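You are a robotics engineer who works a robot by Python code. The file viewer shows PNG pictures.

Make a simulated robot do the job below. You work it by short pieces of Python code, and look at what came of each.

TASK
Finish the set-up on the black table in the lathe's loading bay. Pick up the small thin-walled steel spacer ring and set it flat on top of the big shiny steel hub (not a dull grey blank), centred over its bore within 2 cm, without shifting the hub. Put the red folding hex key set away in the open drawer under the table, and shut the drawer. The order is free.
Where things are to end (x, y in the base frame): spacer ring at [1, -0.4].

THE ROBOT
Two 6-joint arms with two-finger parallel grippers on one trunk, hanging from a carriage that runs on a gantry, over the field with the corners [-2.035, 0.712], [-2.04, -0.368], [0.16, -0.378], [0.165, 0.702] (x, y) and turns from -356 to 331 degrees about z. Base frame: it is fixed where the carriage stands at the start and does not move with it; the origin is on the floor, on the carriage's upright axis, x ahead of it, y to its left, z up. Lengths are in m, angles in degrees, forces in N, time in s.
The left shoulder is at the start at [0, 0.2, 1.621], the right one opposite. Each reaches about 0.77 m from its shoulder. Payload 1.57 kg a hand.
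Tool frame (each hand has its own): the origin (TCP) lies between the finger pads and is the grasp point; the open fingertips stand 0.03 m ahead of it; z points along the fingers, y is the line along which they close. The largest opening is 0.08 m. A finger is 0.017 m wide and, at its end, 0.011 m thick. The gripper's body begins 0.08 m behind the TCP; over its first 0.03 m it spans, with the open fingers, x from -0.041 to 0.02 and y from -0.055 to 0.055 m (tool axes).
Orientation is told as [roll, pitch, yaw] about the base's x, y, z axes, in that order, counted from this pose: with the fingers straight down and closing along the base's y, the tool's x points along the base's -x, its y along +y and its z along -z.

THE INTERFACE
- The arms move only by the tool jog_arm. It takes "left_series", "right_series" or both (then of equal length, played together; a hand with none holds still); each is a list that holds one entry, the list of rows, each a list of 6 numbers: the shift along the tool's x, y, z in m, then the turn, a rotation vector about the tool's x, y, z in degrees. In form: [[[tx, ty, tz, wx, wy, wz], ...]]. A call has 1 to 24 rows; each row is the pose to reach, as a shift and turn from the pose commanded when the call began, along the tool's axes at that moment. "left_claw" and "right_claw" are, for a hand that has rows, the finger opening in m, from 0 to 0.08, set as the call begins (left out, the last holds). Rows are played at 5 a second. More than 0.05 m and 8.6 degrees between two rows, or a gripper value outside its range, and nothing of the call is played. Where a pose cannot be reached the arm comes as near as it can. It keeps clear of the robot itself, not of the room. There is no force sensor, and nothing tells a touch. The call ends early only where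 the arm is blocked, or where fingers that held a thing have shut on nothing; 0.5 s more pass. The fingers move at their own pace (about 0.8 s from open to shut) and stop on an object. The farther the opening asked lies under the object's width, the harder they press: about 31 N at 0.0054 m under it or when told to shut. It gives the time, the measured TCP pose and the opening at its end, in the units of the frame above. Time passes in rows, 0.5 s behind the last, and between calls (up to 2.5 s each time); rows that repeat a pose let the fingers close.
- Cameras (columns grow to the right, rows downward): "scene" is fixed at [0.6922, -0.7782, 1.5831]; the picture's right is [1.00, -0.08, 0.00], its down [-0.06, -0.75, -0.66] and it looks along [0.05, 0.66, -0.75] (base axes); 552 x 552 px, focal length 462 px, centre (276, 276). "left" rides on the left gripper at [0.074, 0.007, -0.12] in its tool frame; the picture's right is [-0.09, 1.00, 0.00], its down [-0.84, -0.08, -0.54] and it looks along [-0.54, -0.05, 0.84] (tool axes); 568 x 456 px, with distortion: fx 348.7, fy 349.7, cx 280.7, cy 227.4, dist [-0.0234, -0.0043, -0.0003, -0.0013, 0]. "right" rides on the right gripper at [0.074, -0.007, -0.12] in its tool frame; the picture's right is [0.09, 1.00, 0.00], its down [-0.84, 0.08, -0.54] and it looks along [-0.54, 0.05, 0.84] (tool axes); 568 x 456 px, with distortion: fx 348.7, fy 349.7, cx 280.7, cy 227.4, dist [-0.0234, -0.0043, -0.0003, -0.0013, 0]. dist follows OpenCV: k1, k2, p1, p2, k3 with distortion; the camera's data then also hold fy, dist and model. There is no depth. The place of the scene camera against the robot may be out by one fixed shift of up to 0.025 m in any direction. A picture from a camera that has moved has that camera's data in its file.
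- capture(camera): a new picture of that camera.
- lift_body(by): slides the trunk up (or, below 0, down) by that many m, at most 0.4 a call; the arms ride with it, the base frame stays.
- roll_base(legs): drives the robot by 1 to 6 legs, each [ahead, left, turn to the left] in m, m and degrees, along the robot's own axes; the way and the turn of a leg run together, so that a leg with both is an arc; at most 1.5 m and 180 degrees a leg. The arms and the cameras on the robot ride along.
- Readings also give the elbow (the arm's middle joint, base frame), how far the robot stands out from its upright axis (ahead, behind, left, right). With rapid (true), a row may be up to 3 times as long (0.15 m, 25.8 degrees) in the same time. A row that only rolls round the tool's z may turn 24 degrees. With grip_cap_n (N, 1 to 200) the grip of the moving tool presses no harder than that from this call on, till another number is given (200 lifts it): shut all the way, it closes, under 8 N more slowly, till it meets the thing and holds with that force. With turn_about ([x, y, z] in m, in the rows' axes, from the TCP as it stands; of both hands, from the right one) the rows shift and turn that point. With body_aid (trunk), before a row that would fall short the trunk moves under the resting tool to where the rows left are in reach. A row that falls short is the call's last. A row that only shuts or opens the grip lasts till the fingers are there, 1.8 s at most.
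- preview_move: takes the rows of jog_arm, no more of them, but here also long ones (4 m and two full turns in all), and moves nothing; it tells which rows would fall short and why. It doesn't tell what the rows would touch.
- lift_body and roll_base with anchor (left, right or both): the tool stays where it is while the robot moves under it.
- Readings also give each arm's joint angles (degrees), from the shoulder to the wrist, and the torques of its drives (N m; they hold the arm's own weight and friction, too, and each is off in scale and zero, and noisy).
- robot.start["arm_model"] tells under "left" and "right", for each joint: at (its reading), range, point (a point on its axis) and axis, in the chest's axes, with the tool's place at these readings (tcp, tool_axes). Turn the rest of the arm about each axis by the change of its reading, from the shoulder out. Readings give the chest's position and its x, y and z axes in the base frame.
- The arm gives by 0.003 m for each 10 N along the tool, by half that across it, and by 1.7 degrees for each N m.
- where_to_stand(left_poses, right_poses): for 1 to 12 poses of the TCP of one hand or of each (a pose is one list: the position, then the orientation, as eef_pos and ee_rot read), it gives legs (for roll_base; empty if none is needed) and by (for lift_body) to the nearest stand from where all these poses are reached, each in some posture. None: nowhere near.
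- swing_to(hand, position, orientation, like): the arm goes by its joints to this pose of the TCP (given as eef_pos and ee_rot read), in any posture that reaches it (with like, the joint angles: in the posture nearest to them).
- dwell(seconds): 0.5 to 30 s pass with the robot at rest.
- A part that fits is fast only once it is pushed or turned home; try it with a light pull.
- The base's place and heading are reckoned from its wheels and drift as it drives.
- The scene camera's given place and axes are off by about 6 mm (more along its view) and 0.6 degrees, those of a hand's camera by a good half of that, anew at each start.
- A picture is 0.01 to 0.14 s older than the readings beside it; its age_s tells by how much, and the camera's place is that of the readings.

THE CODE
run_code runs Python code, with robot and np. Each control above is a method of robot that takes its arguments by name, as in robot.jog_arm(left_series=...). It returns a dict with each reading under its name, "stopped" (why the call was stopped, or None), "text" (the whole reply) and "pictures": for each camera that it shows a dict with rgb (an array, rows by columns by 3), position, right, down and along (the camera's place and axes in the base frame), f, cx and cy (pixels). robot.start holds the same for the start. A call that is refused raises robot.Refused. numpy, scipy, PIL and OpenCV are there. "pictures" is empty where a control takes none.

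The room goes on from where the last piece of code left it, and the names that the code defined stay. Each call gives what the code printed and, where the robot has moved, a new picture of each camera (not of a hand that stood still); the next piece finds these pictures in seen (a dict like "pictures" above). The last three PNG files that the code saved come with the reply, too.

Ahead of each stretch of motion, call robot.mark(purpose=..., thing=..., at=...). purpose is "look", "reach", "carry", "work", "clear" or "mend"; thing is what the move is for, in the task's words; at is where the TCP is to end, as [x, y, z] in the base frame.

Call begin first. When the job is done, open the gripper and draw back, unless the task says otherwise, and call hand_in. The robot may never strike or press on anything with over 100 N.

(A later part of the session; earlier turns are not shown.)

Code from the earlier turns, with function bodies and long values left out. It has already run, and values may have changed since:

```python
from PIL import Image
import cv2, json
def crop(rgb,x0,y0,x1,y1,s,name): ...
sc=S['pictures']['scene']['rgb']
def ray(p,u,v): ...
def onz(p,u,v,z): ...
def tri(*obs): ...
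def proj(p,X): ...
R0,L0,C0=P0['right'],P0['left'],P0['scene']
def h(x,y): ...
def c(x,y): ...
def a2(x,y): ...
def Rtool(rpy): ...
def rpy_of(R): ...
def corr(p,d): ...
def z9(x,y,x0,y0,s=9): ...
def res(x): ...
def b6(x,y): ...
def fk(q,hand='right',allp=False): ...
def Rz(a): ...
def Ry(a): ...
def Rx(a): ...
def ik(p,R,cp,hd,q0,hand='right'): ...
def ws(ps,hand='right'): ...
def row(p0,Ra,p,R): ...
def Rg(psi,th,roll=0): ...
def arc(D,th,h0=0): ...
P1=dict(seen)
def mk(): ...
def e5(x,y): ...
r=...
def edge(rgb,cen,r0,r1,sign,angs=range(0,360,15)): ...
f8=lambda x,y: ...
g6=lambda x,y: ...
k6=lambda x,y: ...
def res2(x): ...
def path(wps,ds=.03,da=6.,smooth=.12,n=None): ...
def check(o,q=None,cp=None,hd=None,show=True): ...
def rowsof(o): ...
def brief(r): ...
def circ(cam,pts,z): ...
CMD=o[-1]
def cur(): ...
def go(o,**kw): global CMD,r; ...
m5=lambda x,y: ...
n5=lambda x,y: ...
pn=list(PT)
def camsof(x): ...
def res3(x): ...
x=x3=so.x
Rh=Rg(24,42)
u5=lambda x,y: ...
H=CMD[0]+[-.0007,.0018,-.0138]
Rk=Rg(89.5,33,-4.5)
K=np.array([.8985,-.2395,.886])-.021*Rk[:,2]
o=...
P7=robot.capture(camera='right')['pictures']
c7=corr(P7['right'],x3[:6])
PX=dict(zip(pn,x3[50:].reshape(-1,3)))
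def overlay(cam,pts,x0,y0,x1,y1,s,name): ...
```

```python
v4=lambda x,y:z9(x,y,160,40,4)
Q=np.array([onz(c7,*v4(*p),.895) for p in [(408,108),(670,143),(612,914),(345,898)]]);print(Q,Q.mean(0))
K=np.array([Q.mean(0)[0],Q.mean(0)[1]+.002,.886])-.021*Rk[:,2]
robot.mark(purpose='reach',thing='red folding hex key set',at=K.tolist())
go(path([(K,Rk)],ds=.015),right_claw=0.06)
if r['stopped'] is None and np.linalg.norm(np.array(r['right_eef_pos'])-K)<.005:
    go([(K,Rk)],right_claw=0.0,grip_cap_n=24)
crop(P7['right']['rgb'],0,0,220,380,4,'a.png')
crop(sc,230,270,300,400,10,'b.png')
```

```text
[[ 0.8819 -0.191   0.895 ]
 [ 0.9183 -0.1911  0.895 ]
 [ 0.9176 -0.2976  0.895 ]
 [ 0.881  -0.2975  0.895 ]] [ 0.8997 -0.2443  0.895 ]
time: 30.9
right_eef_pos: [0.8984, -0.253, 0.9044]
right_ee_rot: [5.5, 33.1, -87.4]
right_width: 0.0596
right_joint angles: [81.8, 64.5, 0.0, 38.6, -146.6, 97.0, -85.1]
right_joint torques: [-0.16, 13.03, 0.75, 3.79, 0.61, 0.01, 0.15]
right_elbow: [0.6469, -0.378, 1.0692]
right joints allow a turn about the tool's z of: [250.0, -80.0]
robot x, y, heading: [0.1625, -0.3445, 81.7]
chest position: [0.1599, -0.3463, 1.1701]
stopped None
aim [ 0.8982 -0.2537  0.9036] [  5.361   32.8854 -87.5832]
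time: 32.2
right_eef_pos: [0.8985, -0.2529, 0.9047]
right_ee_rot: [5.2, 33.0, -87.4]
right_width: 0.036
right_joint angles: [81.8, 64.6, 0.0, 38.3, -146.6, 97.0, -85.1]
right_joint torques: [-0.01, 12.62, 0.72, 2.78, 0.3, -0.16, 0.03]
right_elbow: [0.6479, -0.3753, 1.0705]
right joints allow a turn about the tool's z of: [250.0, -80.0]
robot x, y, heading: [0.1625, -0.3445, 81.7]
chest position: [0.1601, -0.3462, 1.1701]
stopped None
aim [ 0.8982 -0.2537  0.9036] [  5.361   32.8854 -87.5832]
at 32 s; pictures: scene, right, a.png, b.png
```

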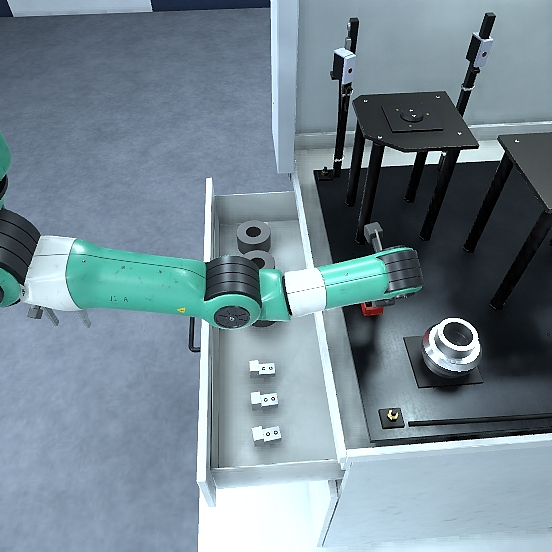

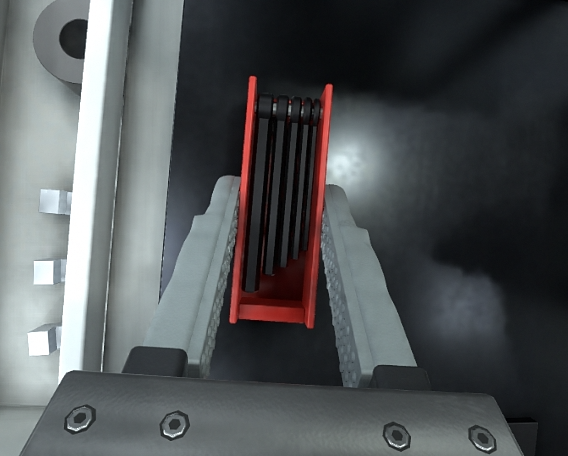

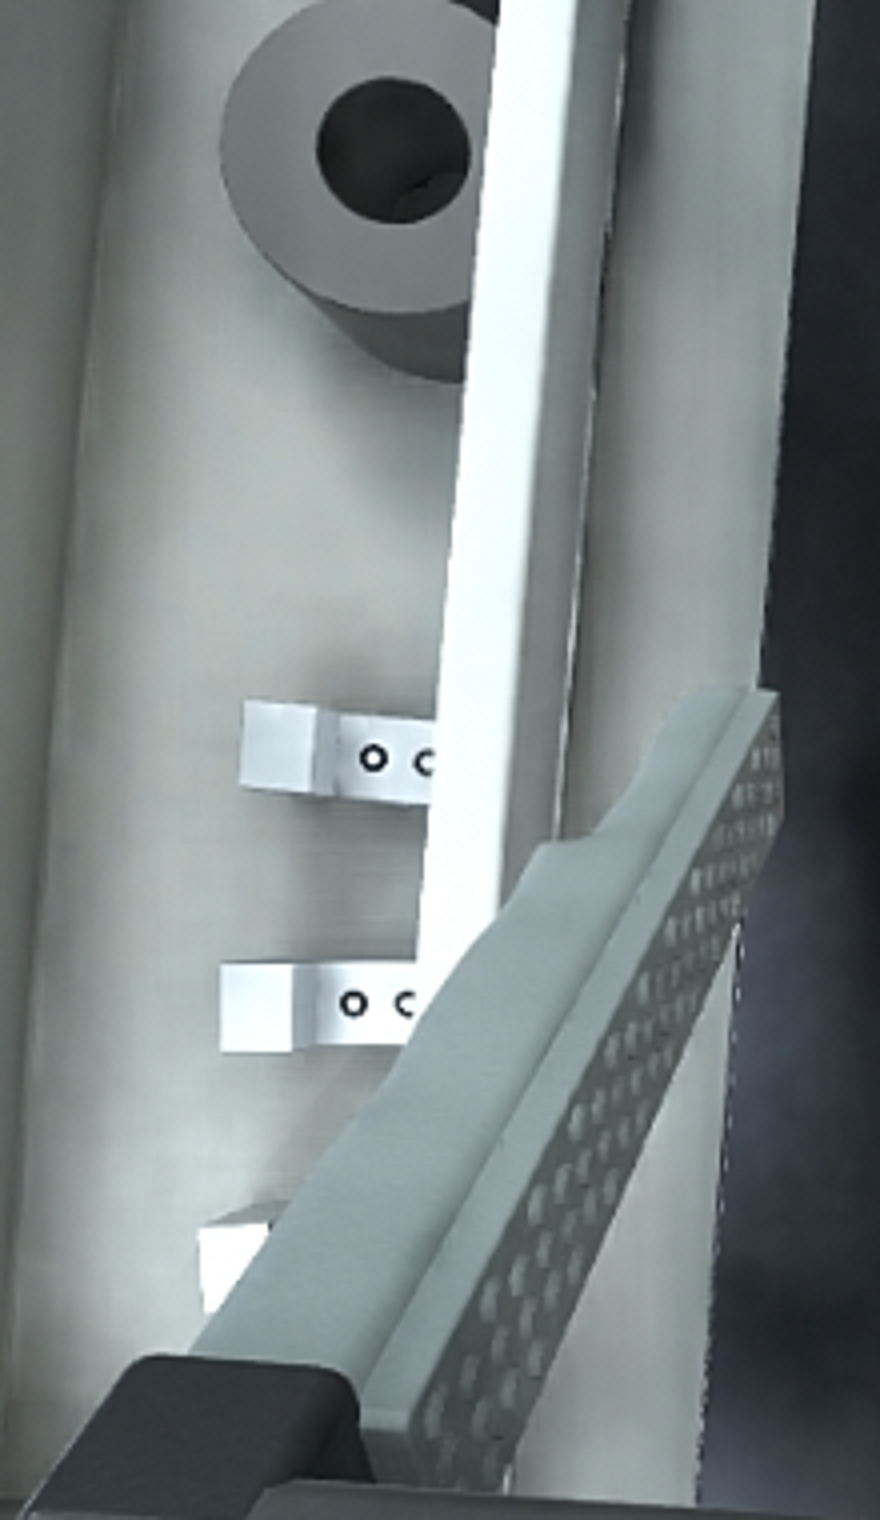

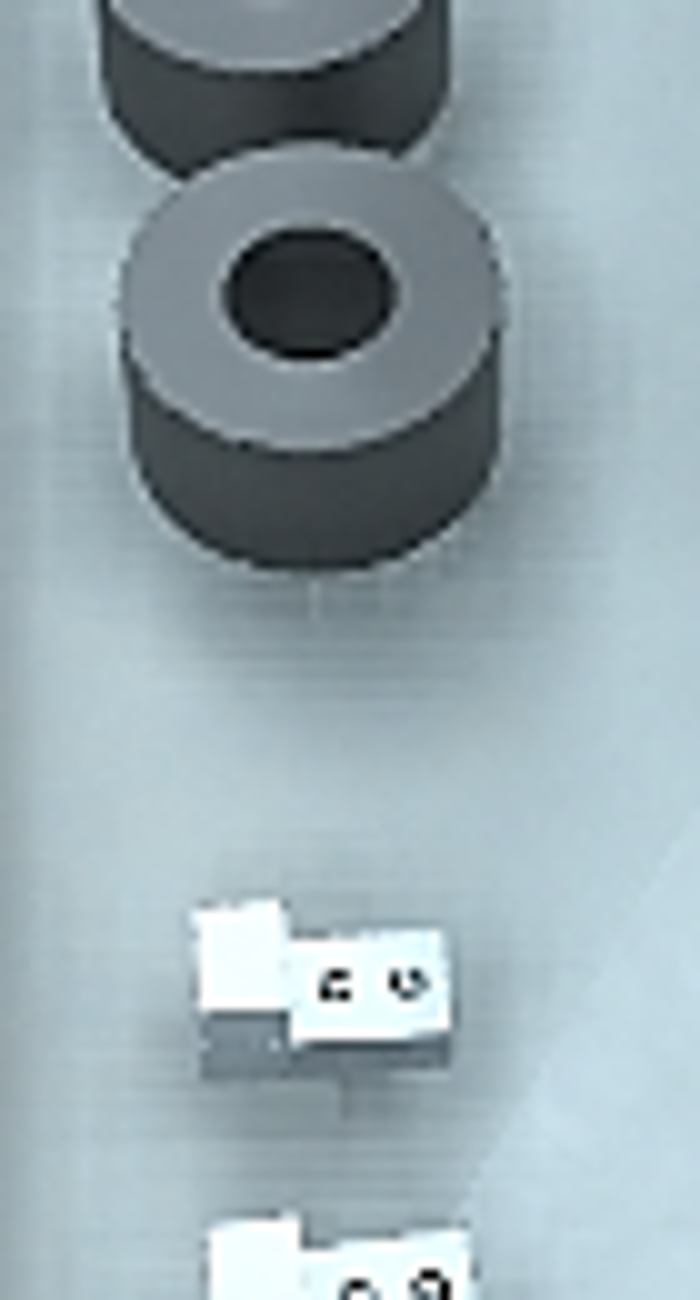

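```python
P8=dict(seen);r8=r;c8=corr(P8['right'],x3[:6]);cc=camsof(x3);Cs=cc['s']
w4=lambda x,y:z9(x,y,0,0,4);s10=lambda x,y:z9(x,y,230,270,10)
B1,e=tri((c7,*w4(394,151)),(Cs,*s10(311,294)));print('blank1',B1,e)
print('edge',onz(c7,*w4(390,313),B1[2]),onz(Cs,*s10(313,450),B1[2]))
for z in (.575,.58,.585,.59): print(z,onz(c7,*w4(455,383),z),onz(Cs,*s10(315,572),z),'wall',onz(c7,*w4(70,550),z),onz(Cs,*c(148,560),z),'jawbot',onz(Cs,*s10(451,1068),z))
print('jaw3 hole',tri((c7,*w4(374,758)),(Cs,*s10(336,986))),[onz(Cs,*s10(*p),.602) for p in [(444,929),(451,1031)]],tri((c7,*w4(246,702)),(Cs,*s10(193,908))))
def line_y(*obs):
    A=[];b=[]
    for cam,u,v in obs:
        o,d=ray(cam,u,v);n=np.array([d[2],-d[0]]);n/=np.linalg.norm(n);A.append(n);b.append(n@o[[0,2]])
    s=np.linalg.lstsq(np.array(A),np.array(b),rcond=None)[0];return s,np.array(A)@s-b
print('rim front top',line_y((c7,*w4(450,550)),(c8,73,190),(Cs,*c(452,560)),(cc['2'],*e5(570,1150))))
print('rim back top',line_y((c7,*w4(525,550)),(Cs,*c(478,560)),(cc['2'],*e5(652,1160))))
R0c=corr(R0,x3[:6]);o_,d_=ray(R0c,*h(800,748));print('lower edge',[o_+d_*(xx-o_[0])/d_[0] for xx in (.78,.79,.8)])
o_,d_=ray(Cs,*z9(207,357,290,380,4));print([o_+d_*(xx-o_[0])/d_[0] for xx in (.785,.79,.795)])
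crop(sc,295,430,375,552,9,'a.png')
crop(P1['left']['rgb'],0,0,200,350,3,'b.png')
crop(P1['right']['rgb'],0,0,320,380,3,'c.png')
```

```text
blank1 [ 0.6922 -0.0614  0.6404] [0.0004889486699085752, 0.0004889486699086313]
edge [ 0.6955 -0.1113  0.6404] [ 0.6895 -0.1104  0.6404]
0.575 [ 0.6924 -0.1085  0.575 ] [ 0.6886 -0.1025  0.575 ] wall [ 0.5718 -0.1785  0.575 ] [ 0.5781 -0.1534  0.575 ] jawbot [ 0.7126 -0.25    0.575 ]
0.58 [ 0.6942 -0.1102  0.58  ] [ 0.6885 -0.1059  0.58  ] wall [ 0.5748 -0.1794  0.58  ] [ 0.5786 -0.1565  0.58  ] jawbot [ 0.7124 -0.2527  0.58  ]
0.585 [ 0.696  -0.1119  0.585 ] [ 0.6885 -0.1094  0.585 ] wall [ 0.5778 -0.1804  0.585 ] [ 0.5791 -0.1597  0.585 ] jawbot [ 0.7122 -0.2553  0.585 ]
0.59 [ 0.6978 -0.1135  0.59  ] [ 0.6884 -0.1128  0.59  ] wall [ 0.5808 -0.1814  0.59  ] [ 0.5795 -0.1629  0.59  ] jawbot [ 0.712 -0.258  0.59 ]
jaw3 hole (array([ 0.6864, -0.2422,  0.6042]), [0.0007031865001397683, 0.0007031865001397092]) [array([ 0.7129, -0.2272,  0.602 ]), array([ 0.7124, -0.2547,  0.602 ])] (array([ 0.6539, -0.2291,  0.6222]), [0.0011195689960050881, 0.0011195689960051105])
rim front top (array([0.7916, 0.848 ]), array([ 0.0001,  0.0005,  0.0003, -0.0009]))
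rim back top (array([0.8055, 0.8596]), array([ 0.0011,  0.0003, -0.0014]))
lower edge [array([ 0.78  , -0.2715,  0.772 ]), array([ 0.79  , -0.2711,  0.7649]), array([ 0.8   , -0.2706,  0.7579])]
[array([ 0.785 , -0.5781,  0.8944]), array([ 0.79  , -0.5684,  0.8631]), array([ 0.795 , -0.5587,  0.8318])]
at 32 s; pictures: a.png, b.png, c.png
```

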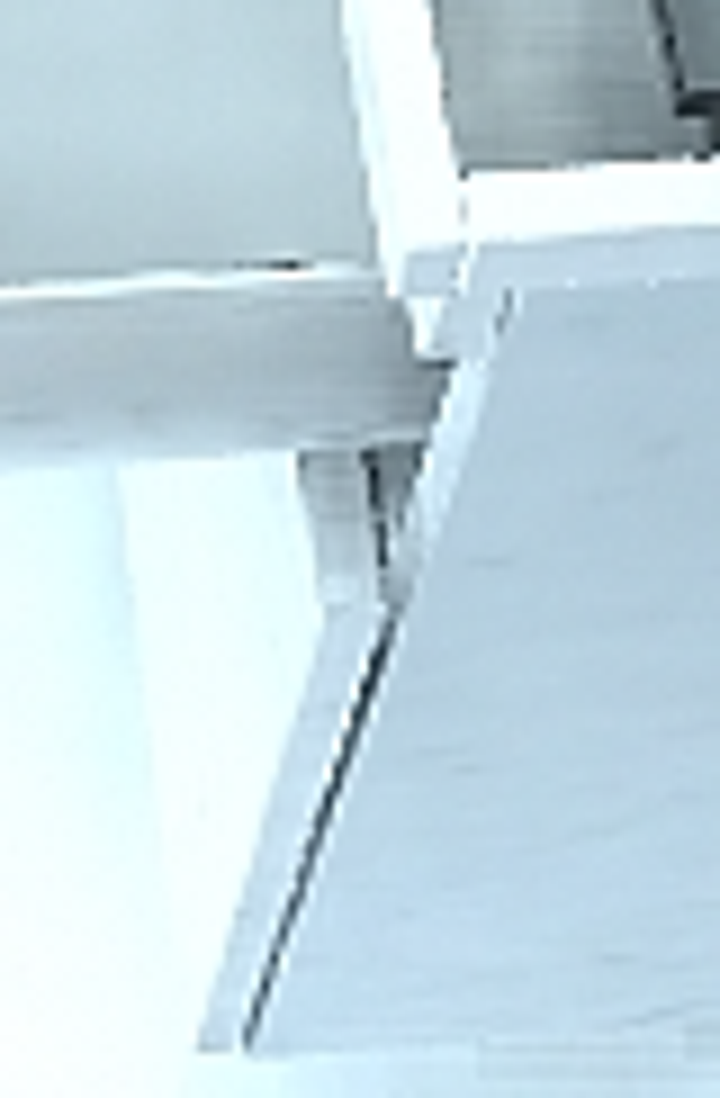

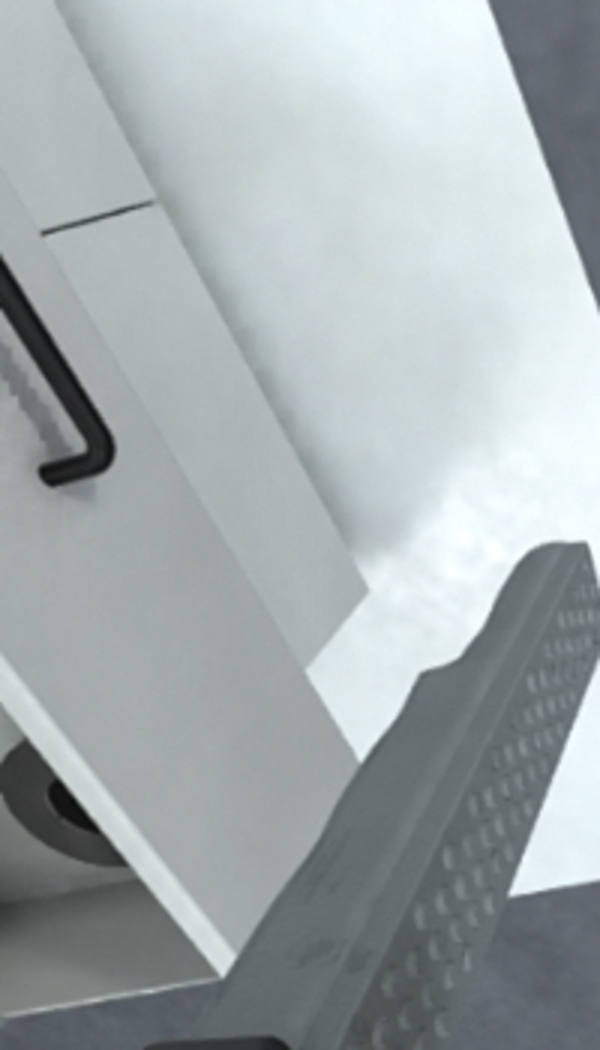

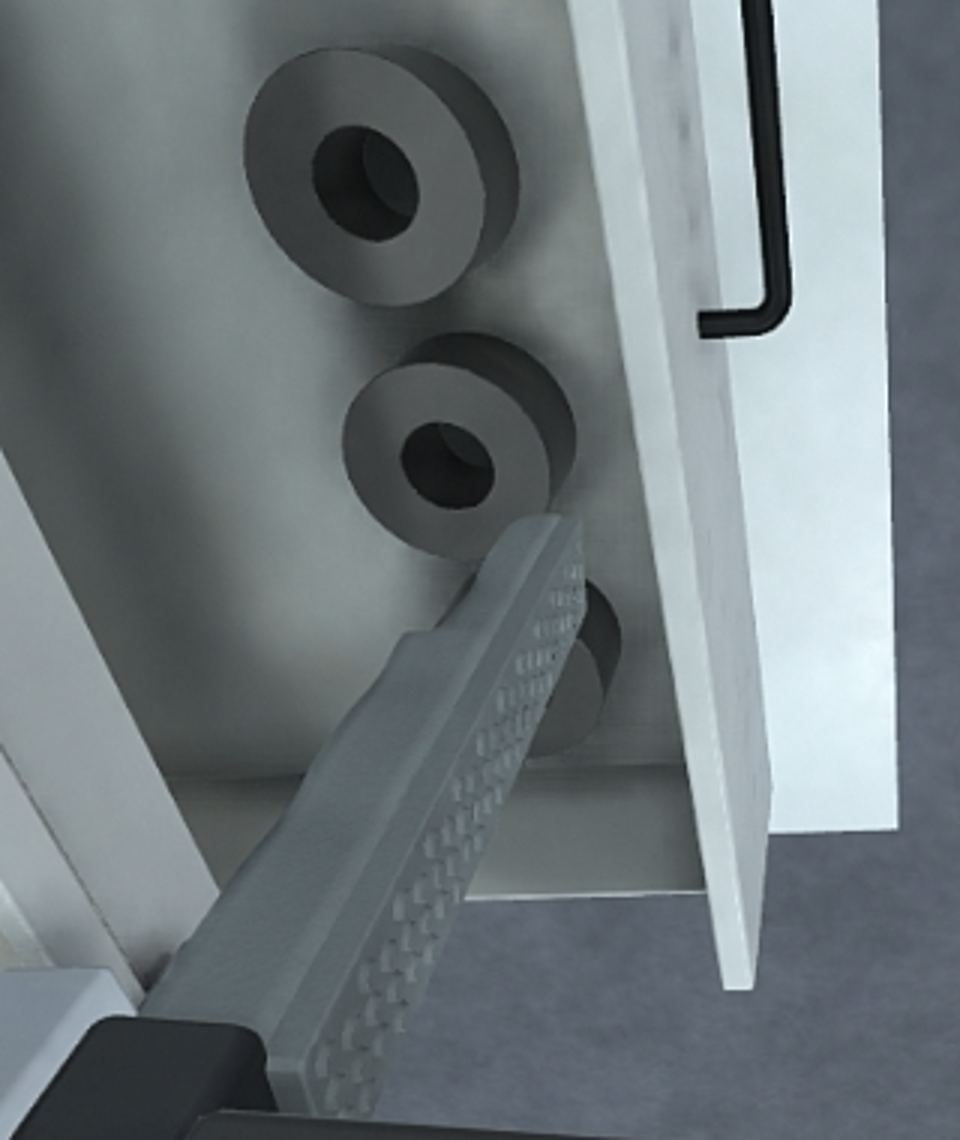

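```python
Rd=Rg(60,33,0);uu=Rz(60)@[1,0,0]
D=np.array([.731,-.160,.585+.035])-.0086*uu;print(D)
keyT=np.array([Rd.T@(Rz(60)@[.0086+a*.0535,b*.0185,-.035+cz*.027]) for a in (-1,1) for b in (-1,1) for cz in (0,1)])
o=path([(K+[-.003,0,.04],Rg(86,33,-7)),([.81,-.23,.94],Rg(70,33,-15)),([.715,-.2,.92],Rg(62,33,-22)),([.71,-.18,.78],Rg(60,33,-5)),(D+[-.004,0,.045],Rd)],ds=.033,da=6,smooth=.075)
check(o+[(D,Rd)])
for p,R in o:
    W=p+keyT@R.T;print(W[:,0].max().round(3),W[:,2].min().round(3),np.min(np.hypot(np.clip(.7916-W[:,0],0,9),np.clip(W[:,2]-.868,0,9))).round(3))
print(len(o),robot.preview_move(right_series=[rowsof(o+[(D,Rd)])])['text'])
```

```text
[ 0.7267 -0.1674  0.62  ]
[ 0.897 -0.254  0.918] [  82.   63.    0.   46. -147.  100.  -81.] 0.0 elbow [ 0.642 -0.375  1.062]
[ 0.892 -0.252  0.93 ] [  81.   60.    0.   56. -146.  104.  -76.] 0.0 elbow [ 0.636 -0.374  1.046]
[ 0.88  -0.249  0.938] [  81.   55.    0.   68. -147.  107.  -70.] 0.0 elbow [ 0.625 -0.371  1.024]
[ 0.864 -0.245  0.942] [  80.   50.    0.   80. -148.  110.  -64.] 0.0 elbow [ 0.611 -0.366  1.001]
[ 0.842 -0.239  0.941] [  78.   44.    0.   93. -150.  113.  -58.] 0.0 elbow [ 0.592 -0.36   0.976]
[ 0.818 -0.232  0.939] [  76.   38.    0.  105. -153.  114.  -53.] 0.0 elbow [ 0.571 -0.352  0.954]
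[ 0.792 -0.224  0.936] [  72.   33.    0.  115. -157.  115.  -48.] 0.0022 elbow [ 0.547 -0.344  0.934]
[ 0.764 -0.216  0.93 ] [  69.   27.    0.  124. -162.  115.  -45.] 0.0045 elbow [ 0.52  -0.337  0.915]
[ 0.738 -0.207  0.923] [  66.   22.    0.  131. -164.  115.  -43.] 0.0084 elbow [ 0.496 -0.336  0.902]
[ 0.72  -0.2    0.906] [  65.   18.    0.  133. -164.  114.  -41.] 0.014 elbow [ 0.479 -0.338  0.893]
[ 0.714 -0.194  0.88 ] [  64.   14.    0.  131. -164.  110.  -40.] 0.0138 elbow [ 0.46  -0.342  0.885]
[ 0.713 -0.19   0.85 ] [  63.   12.    0.  126. -164.  104.  -39.] 0.0093 elbow [ 0.447 -0.345  0.88 ]
[ 0.711 -0.186  0.82 ] [  62.   10.    0.  121. -164.   99.  -38.] 0.0043 elbow [ 0.437 -0.347  0.877]
[ 0.711 -0.182  0.792] [  62.    8.    0.  116. -164.   94.  -37.] 0.0 elbow [ 0.43  -0.349  0.875]
[ 0.712 -0.178  0.765] [  62.    8.    0.  110. -162.   89.  -38.] 0.0 elbow [ 0.426 -0.351  0.874]
[ 0.714 -0.176  0.74 ] [  63.    7.    0.  104. -161.   84.  -39.] 0.0 elbow [ 0.425 -0.352  0.874]
[ 0.717 -0.173  0.717] [  63.    8.    0.   98. -160.   79.  -41.] 0.0 elbow [ 0.426 -0.351  0.874]
[ 0.719 -0.171  0.696] [  63.    8.    0.   92. -159.   75.  -43.] 0.0 elbow [ 0.429 -0.351  0.875]
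[ 0.721 -0.169  0.679] [  63.    9.    0.   87. -158.   71.  -44.] 0.0 elbow [ 0.433 -0.35   0.876]
[ 0.723 -0.167  0.665] [  63.   10.    0.   83. -157.   68.  -46.] 0.0 elbow [ 0.437 -0.348  0.877]
[ 0.727 -0.167  0.62 ] [  63.   12.    0.   68. -154.   57.  -51.] 0.0 elbow [ 0.451 -0.344  0.882]
0.921 0.881 0.013
0.918 0.893 0.025
0.91 0.9 0.032
0.899 0.904 0.036
0.882 0.903 0.035
0.862 0.901 0.033
0.84 0.897 0.029
0.816 0.891 0.025
0.791 0.883 0.028
0.775 0.867 0.02
0.768 0.841 0.024
0.766 0.812 0.026
0.763 0.783 0.029
0.762 0.755 0.03
0.762 0.729 0.03
0.763 0.704 0.028
0.765 0.681 0.026
0.767 0.661 0.025
0.769 0.644 0.023
0.77 0.63 0.022
20 right hand would fall short: row 8, 9, 10, 11, 12, 13 (row 8: joint 5 at its end (1 is at the shoulder); short by 0.011 m and 1.0 degrees; another posture of the arm reaches the last pose; with body_aid the robot looks for a place from which the rows are in reach)
at 32 s; pictures: scene
```

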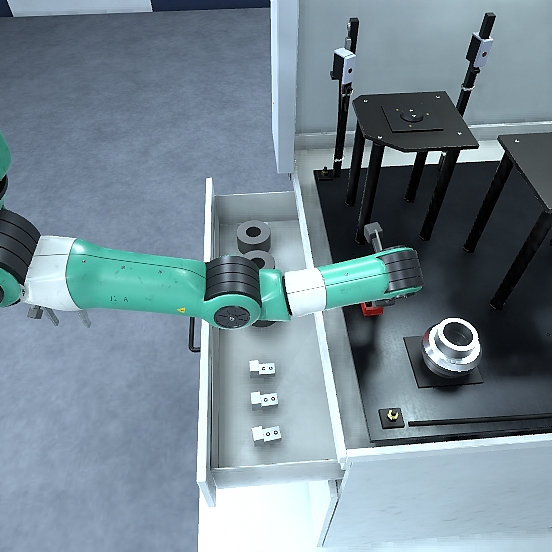

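```python
o=path([(K+[-.003,0,.036],Rg(88,33,-8)),([.82,-.254,.935],Rg(82,34,-22)),([.732,-.25,.918],Rg(78,35,-30)),([.718,-.21,.79],Rg(68,33,-10)),(D+[-.004,0,.045],Rd)],ds=.033,da=6,smooth=.07)
check(o+[(D,Rd)])
for p,R in o:
    W=p+keyT@R.T;print(W[:,0].max().round(3),W[:,2].min().round(3),np.min(np.hypot(np.clip(.7916-W[:,0],0,9),np.clip(W[:,2]-.868,0,9))).round(3))
print(len(o),robot.preview_move(right_series=[rowsof(o+[(D,Rd)])])['text'])
```

```text
[ 0.897 -0.254  0.918] [  82.   63.    0.   46. -146.  100.  -82.] 0.0 elbow [ 0.642 -0.375  1.061]
[ 0.89  -0.254  0.928] [  82.   58.    0.   58. -146.  104.  -78.] 0.0 elbow [ 0.633 -0.375  1.04 ]
[ 0.877 -0.254  0.936] [  82.   53.    0.   71. -146.  108.  -74.] 0.0 elbow [ 0.621 -0.375  1.016]
[ 0.858 -0.254  0.937] [  81.   47.    0.   85. -146.  110.  -71.] 0.0 elbow [ 0.602 -0.374  0.987]
[ 0.834 -0.254  0.935] [  81.   40.    0.   98. -146.  111.  -68.] 0.0 elbow [ 0.578 -0.372  0.959]
[ 0.808 -0.253  0.932] [  80.   33.    0.  110. -148.  112.  -67.] 0.0 elbow [ 0.552 -0.371  0.935]
[ 0.779 -0.252  0.927] [  80.   27.    0.  121. -149.  112.  -65.] 0.0 elbow [ 0.524 -0.369  0.915]
[ 0.752 -0.25   0.919] [  78.   20.    0.  129. -151.  111.  -64.] 0.0 elbow [ 0.494 -0.367  0.898]
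[ 0.734 -0.245  0.902] [  77.   15.    0.  132. -153.  109.  -63.] 0.0 elbow [ 0.469 -0.365  0.887]
[ 0.727 -0.237  0.876] [  74.   12.    0.  130. -155.  106.  -60.] 0.0 elbow [ 0.453 -0.363  0.881]
[ 0.724 -0.228  0.846] [  72.   10.    0.  125. -157.  102.  -57.] 0.0 elbow [ 0.443 -0.361  0.878]
[ 0.721 -0.219  0.817] [  71.    9.    0.  120. -158.   99.  -54.] 0.0 elbow [ 0.436 -0.36   0.876]
[ 0.719 -0.21   0.789] [  69.    8.    0.  115. -159.   94.  -51.] 0.0 elbow [ 0.431 -0.358  0.875]
[ 0.719 -0.201  0.763] [  68.    7.    0.  109. -159.   90.  -50.] 0.0 elbow [ 0.428 -0.357  0.874]
[ 0.72  -0.192  0.738] [  66.    7.    0.  103. -159.   84.  -48.] 0.0 elbow [ 0.426 -0.356  0.874]
[ 0.721 -0.185  0.716] [  65.    7.    0.   98. -159.   79.  -47.] 0.0 elbow [ 0.427 -0.355  0.874]
[ 0.722 -0.178  0.696] [  65.    8.    0.   92. -158.   75.  -46.] 0.0 elbow [ 0.43  -0.353  0.875]
[ 0.722 -0.172  0.679] [  64.    9.    0.   87. -158.   71.  -46.] 0.0 elbow [ 0.433 -0.35   0.876]
[ 0.723 -0.167  0.665] [  63.   10.    0.   83. -157.   68.  -46.] 0.0 elbow [ 0.437 -0.348  0.877]
[ 0.727 -0.167  0.62 ] [  63.   12.    0.   68. -154.   57.  -51.] 0.0 elbow [ 0.451 -0.344  0.882]
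0.92 0.881 0.013
0.915 0.891 0.023
0.906 0.898 0.03
0.89 0.898 0.03
0.87 0.896 0.028
0.847 0.892 0.024
0.821 0.887 0.021
0.795 0.879 0.031
0.779 0.862 0.018
0.773 0.835 0.018
0.77 0.806 0.021
0.767 0.778 0.024
0.765 0.751 0.026
0.765 0.726 0.026
0.766 0.701 0.025
0.767 0.679 0.024
0.768 0.66 0.023
0.769 0.643 0.022
0.77 0.63 0.022
19 every row is in reach
at 32 s; pictures: scene
```

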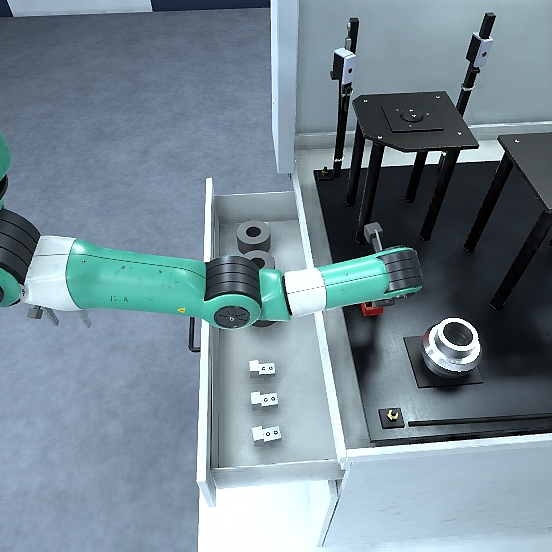

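```python
o=path([(K+[-.003,0,.038],Rg(88,33,-8)),([.82,-.254,.936],Rg(82,34,-23)),([.724,-.25,.92],Rg(78,35,-32)),([.711,-.212,.79],Rg(68,33,-10)),(D+[-.005,0,.045],Rd)],ds=.033,da=6,smooth=.07,n=22)
t=robot.preview_move(right_series=[rowsof(o+[(D,Rd)])])['text'];print(t)
if t.startswith('every'):
    robot.mark(purpose='carry',thing='red folding hex key set',at=D.tolist())
    go(o)
    P9=robot.capture(camera='right')['pictures'];r9=r;c9=corr(P9['right'],x3[:6])
    overlay(c9,list(D+keyT[::2]@Rd.T)+[B1,[.7129,-.2272,.602],[.6864,-.2422,.6042]],60,0,460,400,3,'a.png')
```

```text
every row is in reach
time: 37.3
right_eef_pos: [0.7238, -0.167, 0.6644]
right_ee_rot: [0.1, 33.2, -119.7]
right_width: 0.036
right_joint angles: [63.2, 9.9, 0.0, 82.1, -156.9, 67.7, -46.0]
right_joint torques: [0.17, 7.77, 0.74, 4.36, 0.74, -0.56, 0.05]
right_elbow: [0.4371, -0.3478, 0.8773]
right joints allow a turn about the tool's z of: [210.0, -120.0]
robot x, y, heading: [0.1625, -0.3445, 81.7]
chest position: [0.1598, -0.3463, 1.1701]
stopped None
aim [ 0.7217 -0.1674  0.665 ] [  -0.   33. -120.]
at 37 s; pictures: scene, right, a.png
```

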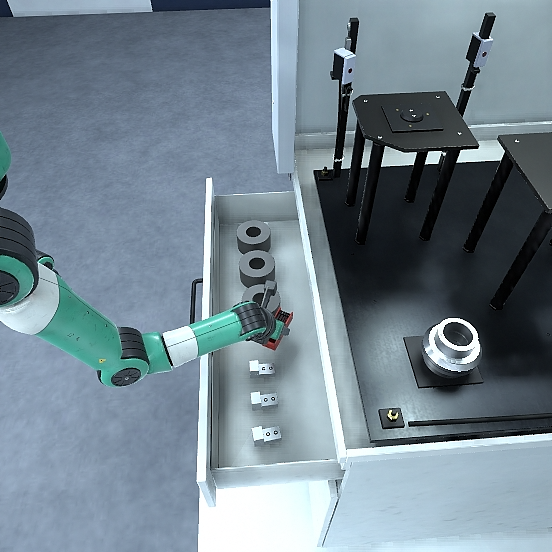

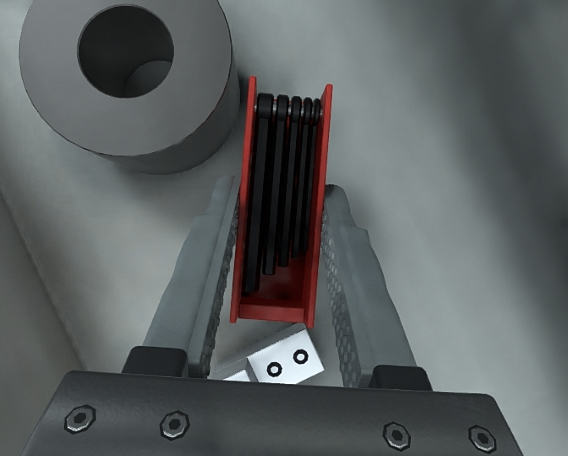

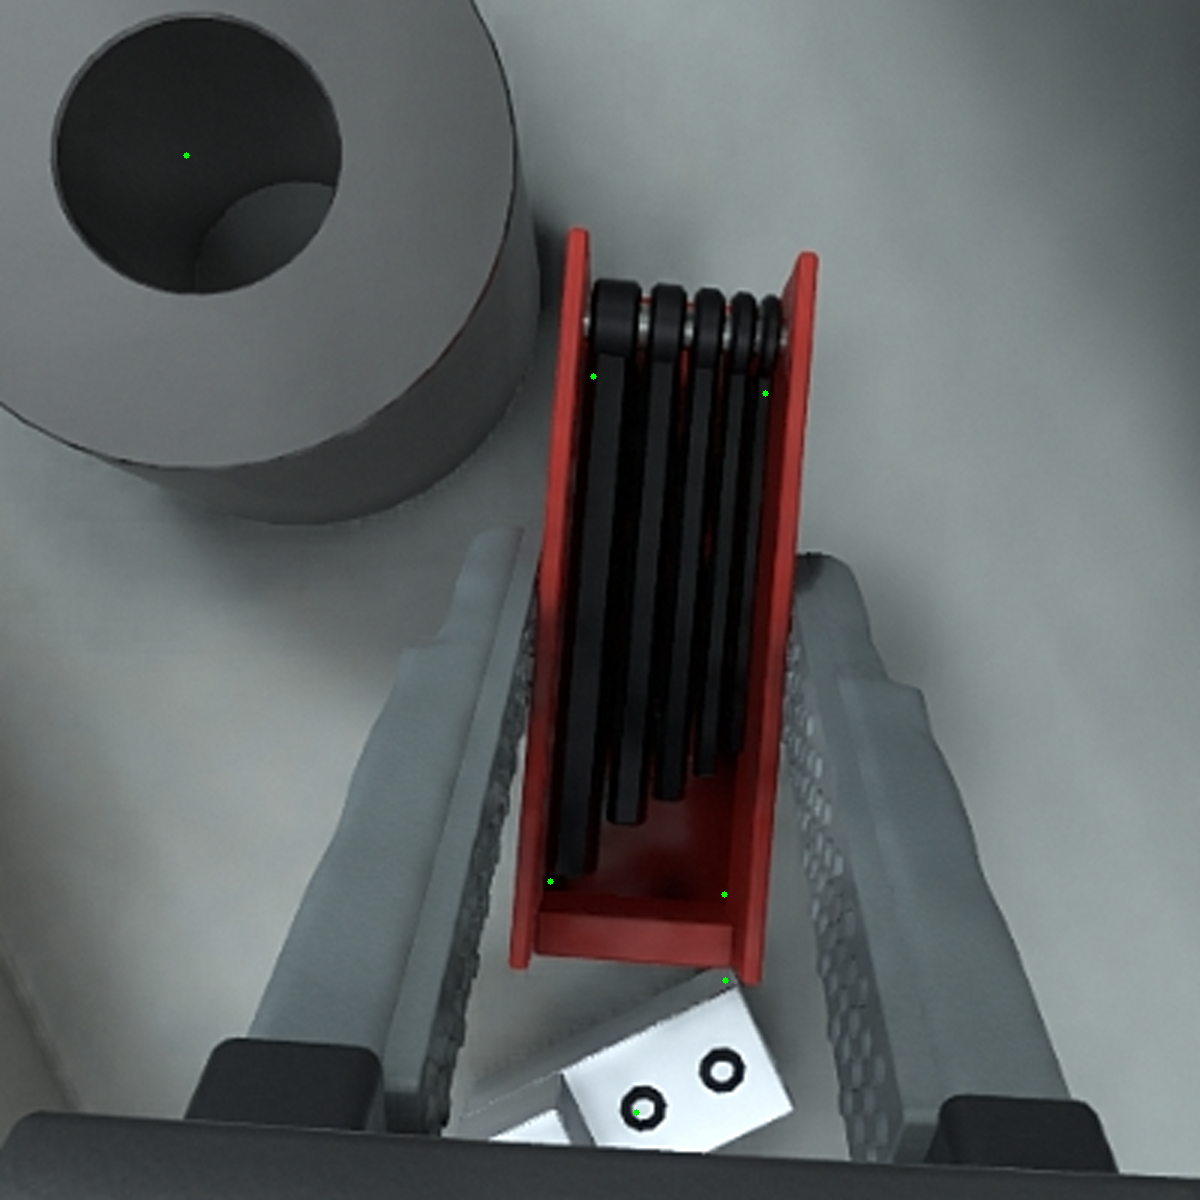

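```python
y3=lambda x,y:z9(x,y,60,0,3)
top=[y3(*p) for p in [(472,3),(505,80),(516,160),(497,265),(440,355),(340,435),(200,467),(100,456),(2,407)]]
bot=[y3(*p) for p in [(541,290),(527,355),(480,435),(400,503),(310,523),(230,513)]]
for z in (.636,.640,.644): print(z,circ(c9,top,z))
for z in (.575,.58,.585,.59): print(z,circ(c9,bot,z),circ(c9,[y3(*p) for p in [(193,285),(200,250),(235,203),(300,182),(333,187)]],z)[0])
ct=circ(c9,top,.640)[0]
for z in (.575,.58,.585,.59): print(z,np.mean([np.linalg.norm(onz(c9,*p,z)[:2]-ct[:2]) for p in bot]),onz(c9,*y3(730,968),z))
print(onz(c9,*y3(740,989),.602))
print(tri((c9,*y3(643,1108)),(c7,*w4(374,758)),(Cs,*s10(336,986)),(cc['2'],*e5(155,986))))
print(tri((c9,*y3(198,154)),(c7,*w4(394,151)),(Cs,*s10(311,294))))
print([onz(c9,*y3(*p),.6644-.035+.027) for p in [(569,229),(818,253),(762,983),(510,968)]])
```

```text
0.636 (array([ 0.6932, -0.0588,  0.0515]), np.float64(0.00020257568531391985))
0.64 (array([ 0.6937, -0.0614,  0.0502]), np.float64(0.0001978263089292406))
0.644 (array([ 0.6943, -0.0639,  0.049 ]), np.float64(0.00019307749845262354))
0.575 (array([ 0.6925, -0.0551,  0.0536]), np.float64(0.0004488537228398045)) [ 0.6929 -0.0573  0.0233]
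0.58 (array([ 0.693 , -0.0575,  0.0524]), np.float64(0.00043915029700253094)) [ 0.6934 -0.0596  0.0228]
0.585 (array([ 0.6935, -0.0599,  0.0513]), np.float64(0.0004294475644782701)) [ 0.6939 -0.062   0.0223]
0.59 (array([ 0.6941, -0.0623,  0.0501]), np.float64(0.0004197457080340283)) [ 0.6944 -0.0643  0.0218]
0.575 0.04859894031368001 [ 0.7145 -0.2334  0.575 ]
0.58 0.049336592090425214 [ 0.7146 -0.2319  0.58  ]
0.585 0.05011468081323459 [ 0.7146 -0.2305  0.585 ]
0.59 0.05093198652080436 [ 0.7147 -0.229   0.59  ]
[ 0.7149 -0.2301  0.602 ]
(array([ 0.6868, -0.2416,  0.6044]), [0.0013301902276437716, 0.0011480810047110092, 0.0009592415730213247, 0.0018064574217871677])
(array([ 0.6929, -0.0619,  0.6408]), [0.0011806480786886188, 0.0002674121512706373, 0.001076179562026695])
[array([ 0.7397, -0.1035,  0.6564]), array([ 0.7714, -0.1214,  0.6564]), array([ 0.7187, -0.2137,  0.6564]), array([ 0.687 , -0.1958,  0.6564])]
at 37 s; pictures: none, as the robot has not moved
```

```python
D=np.array([.7275,-.1685,.6195])
robot.mark(purpose='carry',thing='red folding hex key set',at=D.tolist())
go(path([(D,Rd)],ds=.013))
```

```text
time: 38.9
right_eef_pos: [0.7278, -0.1664, 0.6209]
right_ee_rot: [0.1, 33.2, -119.7]
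right_width: 0.036
right_joint angles: [63.5, 12.7, 0.0, 67.2, -154.1, 56.7, -52.0]
right_joint torques: [-0.49, 7.36, 0.72, 4.11, 0.52, -0.47, 0.14]
right_elbow: [0.4519, -0.3449, 0.8837]
right joints allow a turn about the tool's z of: [220.0, -120.0]
robot x, y, heading: [0.1625, -0.3445, 81.7]
chest position: [0.1598, -0.3463, 1.1701]
stopped None
aim [ 0.7275 -0.1685  0.6195] [   0.   33. -120.]
at 39 s; pictures: scene, right
```

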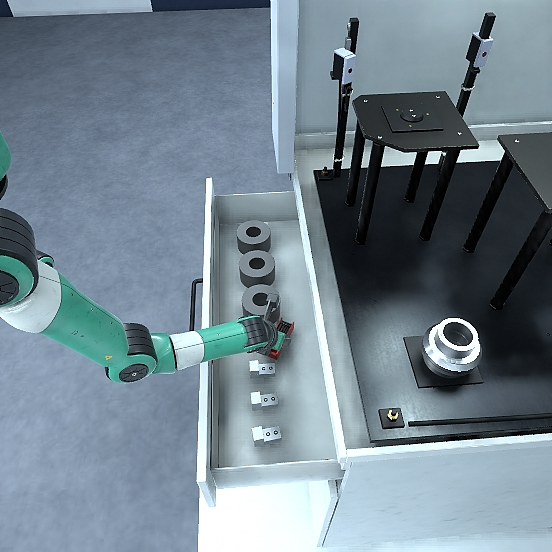

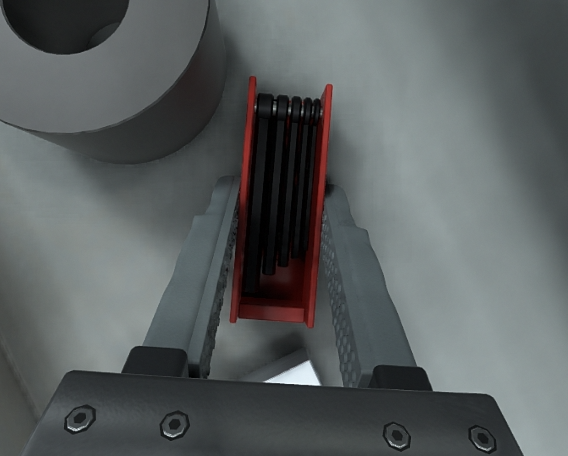

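```python
U=np.array([.665,-.27,.805]);Rp=Rg(30,55)
robot.mark(purpose='clear',thing='red folding hex key set',at=U.tolist())
go([(D+[0,0,-.001],Rd)],right_claw=0.056)
o=path([(D-.05*Rd[:,2],Rd),(U,Rp)],ds=.033,da=6,smooth=.1);qq=check(o)
print(robot.preview_move(right_series=[rowsof(o)])['text'])
check([([xx,-.11,.725],Rp) for xx in (.51,.6,.7,.78)],q=qq,cp=[0,-.185,1.17])
```

```text
time: 39.6
right_eef_pos: [0.7272, -0.1671, 0.6194]
right_ee_rot: [0.1, 33.2, -119.7]
right_width: 0.0556
right_joint angles: [63.6, 12.7, 0.0, 66.9, -153.9, 56.6, -52.3]
right_joint torques: [-0.28, 7.31, 0.69, 3.27, 0.43, -0.28, 0.11]
right_elbow: [0.4519, -0.3449, 0.8837]
right joints allow a turn about the tool's z of: [220.0, -120.0]
robot x, y, heading: [0.1625, -0.3445, 81.7]
chest position: [0.1599, -0.3463, 1.1701]
stopped None
aim [ 0.7275 -0.1685  0.6185] [   0.   33. -120.]
[ 0.724 -0.175  0.631] [  65.   11.    0.   73. -155.   61.  -51.] 0.0 elbow [ 0.443 -0.349  0.879]
[ 0.718 -0.184  0.647] [  66.    8.    0.   80. -155.   65.  -50.] 0.0 elbow [ 0.431 -0.354  0.875]
[ 0.712 -0.194  0.666] [  67.    5.    0.   88. -155.   69.  -48.] 0.0 elbow [ 0.416 -0.36   0.871]
[ 0.706 -0.205  0.685] [  69.    1.    0.   97. -155.   70.  -45.] 0.0 elbow [ 0.395 -0.366  0.868]
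[ 0.699 -0.216  0.705] [  70.   -3.    0.  104. -155.   70.  -42.] 0.0 elbow [ 0.373 -0.372  0.866]
[ 0.692 -0.227  0.725] [  72.   -7.    0.  112. -155.   69.  -39.] 0.0 elbow [ 0.352 -0.376  0.865]
[ 0.685 -0.238  0.745] [  73.  -11.    0.  118. -155.   68.  -36.] 0.0 elbow [ 0.331 -0.379  0.867]
[ 0.679 -0.248  0.764] [  74.  -15.    0.  123. -156.   66.  -33.] 0.0 elbow [ 0.313 -0.381  0.869]
[ 0.673 -0.257  0.781] [  75.  -18.    0.  128. -156.   64.  -30.] 0.0 elbow [ 0.297 -0.382  0.871]
[ 0.668 -0.264  0.795] [  76.  -20.    0.  132. -156.   63.  -28.] 0.0 elbow [ 0.285 -0.382  0.874]
[ 0.665 -0.27   0.805] [  77.  -22.    0.  134. -157.   62.  -26.] 0.0 elbow [ 0.276 -0.382  0.877]
every row is in reach
[ 0.51  -0.11   0.725] [  77.  -22.    0.  115. -150.   45.  -38.] 0.0 elbow [ 0.115 -0.22   0.877]
[ 0.6   -0.11   0.725] [  79.   -5.    0.  101. -150.   48.  -38.] 0.0 elbow [ 0.203 -0.213  0.865]
[ 0.7   -0.11   0.725] [  80.   14.    0.   76. -146.   44.  -42.] 0.0 elbow [ 0.305 -0.21   0.885]
[ 0.78  -0.11   0.725] [  80.   35.    0.   41. -135.   33.  -57.] 0.0 elbow [ 0.4   -0.208  0.942]
at 40 s; pictures: scene, right
```

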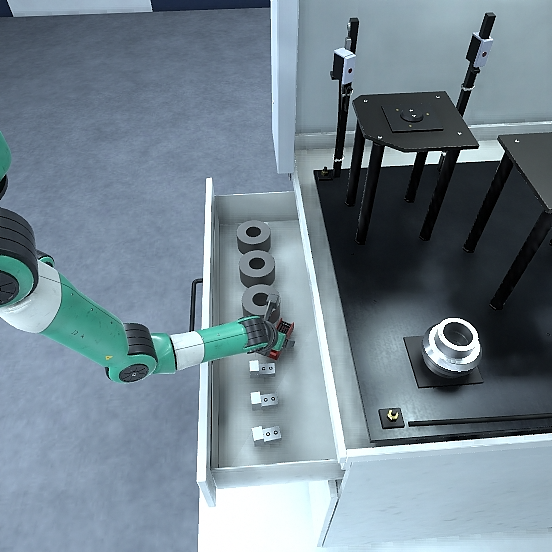

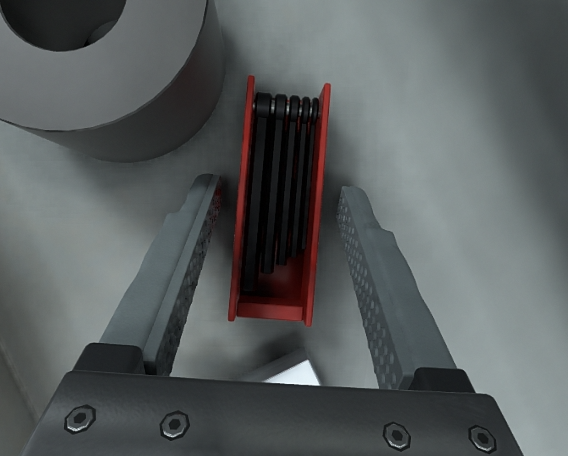

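```python
robot.mark(purpose='clear',thing='red folding hex key set',at=U.tolist())
o=path([(D-.06*Rd[:,2]+[.004,0,.01],Rg(58,34)),(U,Rp)],ds=.033,da=6,smooth=.1)
go(o)
P10=robot.capture(camera='right')['pictures'];r10=r
if r['stopped'] is None and np.linalg.norm(np.array(r['right_eef_pos'])-U)<.008:
    robot.mark(purpose='reach',thing='drawer',at=[.525,-.11,.725])
    r=robot.roll_base(legs=[arc([-.155,.16],0,81.7)]);brief(r)
```

```text
time: 42.3
right_eef_pos: [0.6644, -0.2705, 0.8029]
right_ee_rot: [0.1, 54.9, -149.8]
right_width: 0.0556
right_joint angles: [76.5, -22.1, 0.0, 133.6, -157.0, 61.3, -26.5]
right_joint torques: [-0.48, 0.84, 0.83, 4.28, 0.3, -0.8, 0.13]
right_elbow: [0.2737, -0.3837, 0.8766]
right joints allow a turn about the tool's z of: [200.0, -140.0]
robot x, y, heading: [0.1625, -0.3445, 81.7]
chest position: [0.16, -0.3462, 1.1701]
stopped None
aim [ 0.665 -0.27   0.805] [  -0.   55. -150.]
time: 44.7
right_eef_pos: [0.5125, -0.1095, 0.8025]
right_ee_rot: [0.3, 54.9, -149.8]
right_width: 0.0556
right_joint angles: [76.5, -22.0, 0.0, 133.6, -157.0, 61.4, -26.5]
right_joint torques: [-0.26, 1.24, 0.68, 4.16, 0.37, -0.71, 0.12]
right_elbow: [0.1217, -0.2232, 0.8789]
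robot x, y, heading: [0.0108, -0.1899, 81.7]
chest position: [0.0085, -0.1873, 1.1721]
stopped None
at 45 s; pictures: scene, right, left
```

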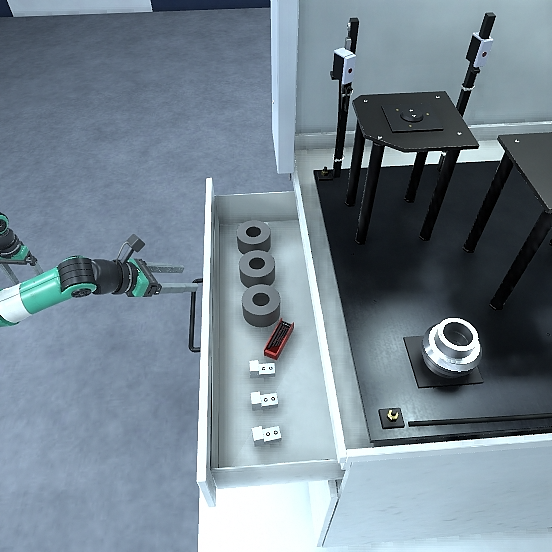

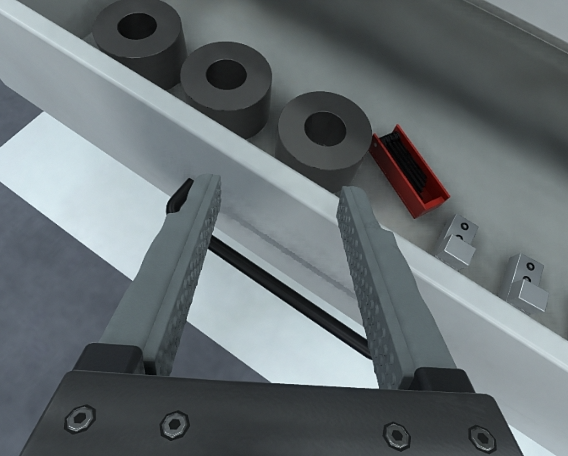

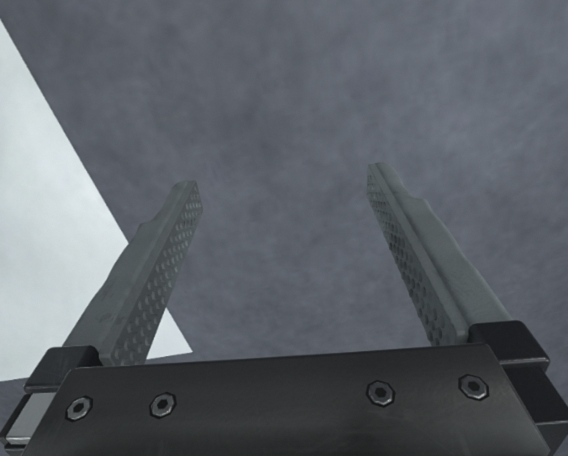

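```python
P11=robot.capture(camera='right')['pictures'];r11=r;c11=corr(P11['right'],x3[:6]);c10=corr(P10['right'],x3[:6])
overlay(c11,[B1,[.7149,-.2301,.602],[.6868,-.2416,.6044]]+[[xx,yy,.741] for xx in (.558,.576) for yy in (-.2,-.1,0,.1)],0,0,568,456,2,'a.png')
overlay(c10,[[.6868,-.2416,.6044]]+[[.7916,yy,zz] for zz in (.848,.76) for yy in (-.3,-.2,-.1)],0,0,568,456,2,'b.png')
q9=lambda x,y:z9(x,y,295,430,9)
for z in (.56,.57,.58): print(z,onz(Cs,*q9(321,605),z),onz(Cs,*q9(378,600),z),'front bottom',onz(Cs,*c(119,1040),z),onz(Cs,*c(138,1038),z))
print('front top',onz(Cs,*c(82,965),.741),onz(Cs,*c(104,963),.741),onz(Cs,*c(109,55),.741))
```

```text
0.56 [ 0.8056 -0.5278  0.56  ] [ 0.8189 -0.5278  0.56  ] front bottom [ 0.556  -0.5252  0.56  ] [ 0.5689 -0.525   0.56  ]
0.57 [ 0.8043 -0.5304  0.57  ] [ 0.8175 -0.5304  0.57  ] front bottom [ 0.5572 -0.5278  0.57  ] [ 0.57   -0.5277  0.57  ]
0.58 [ 0.8031 -0.5329  0.58  ] [ 0.8161 -0.533   0.58  ] front bottom [ 0.5583 -0.5304  0.58  ] [ 0.571  -0.5303  0.58  ]
front top [ 0.555  -0.5303  0.741 ] [ 0.5678 -0.5302  0.741 ] [0.5573 0.3236 0.741 ]
at 45 s; pictures: a.png, b.png
```

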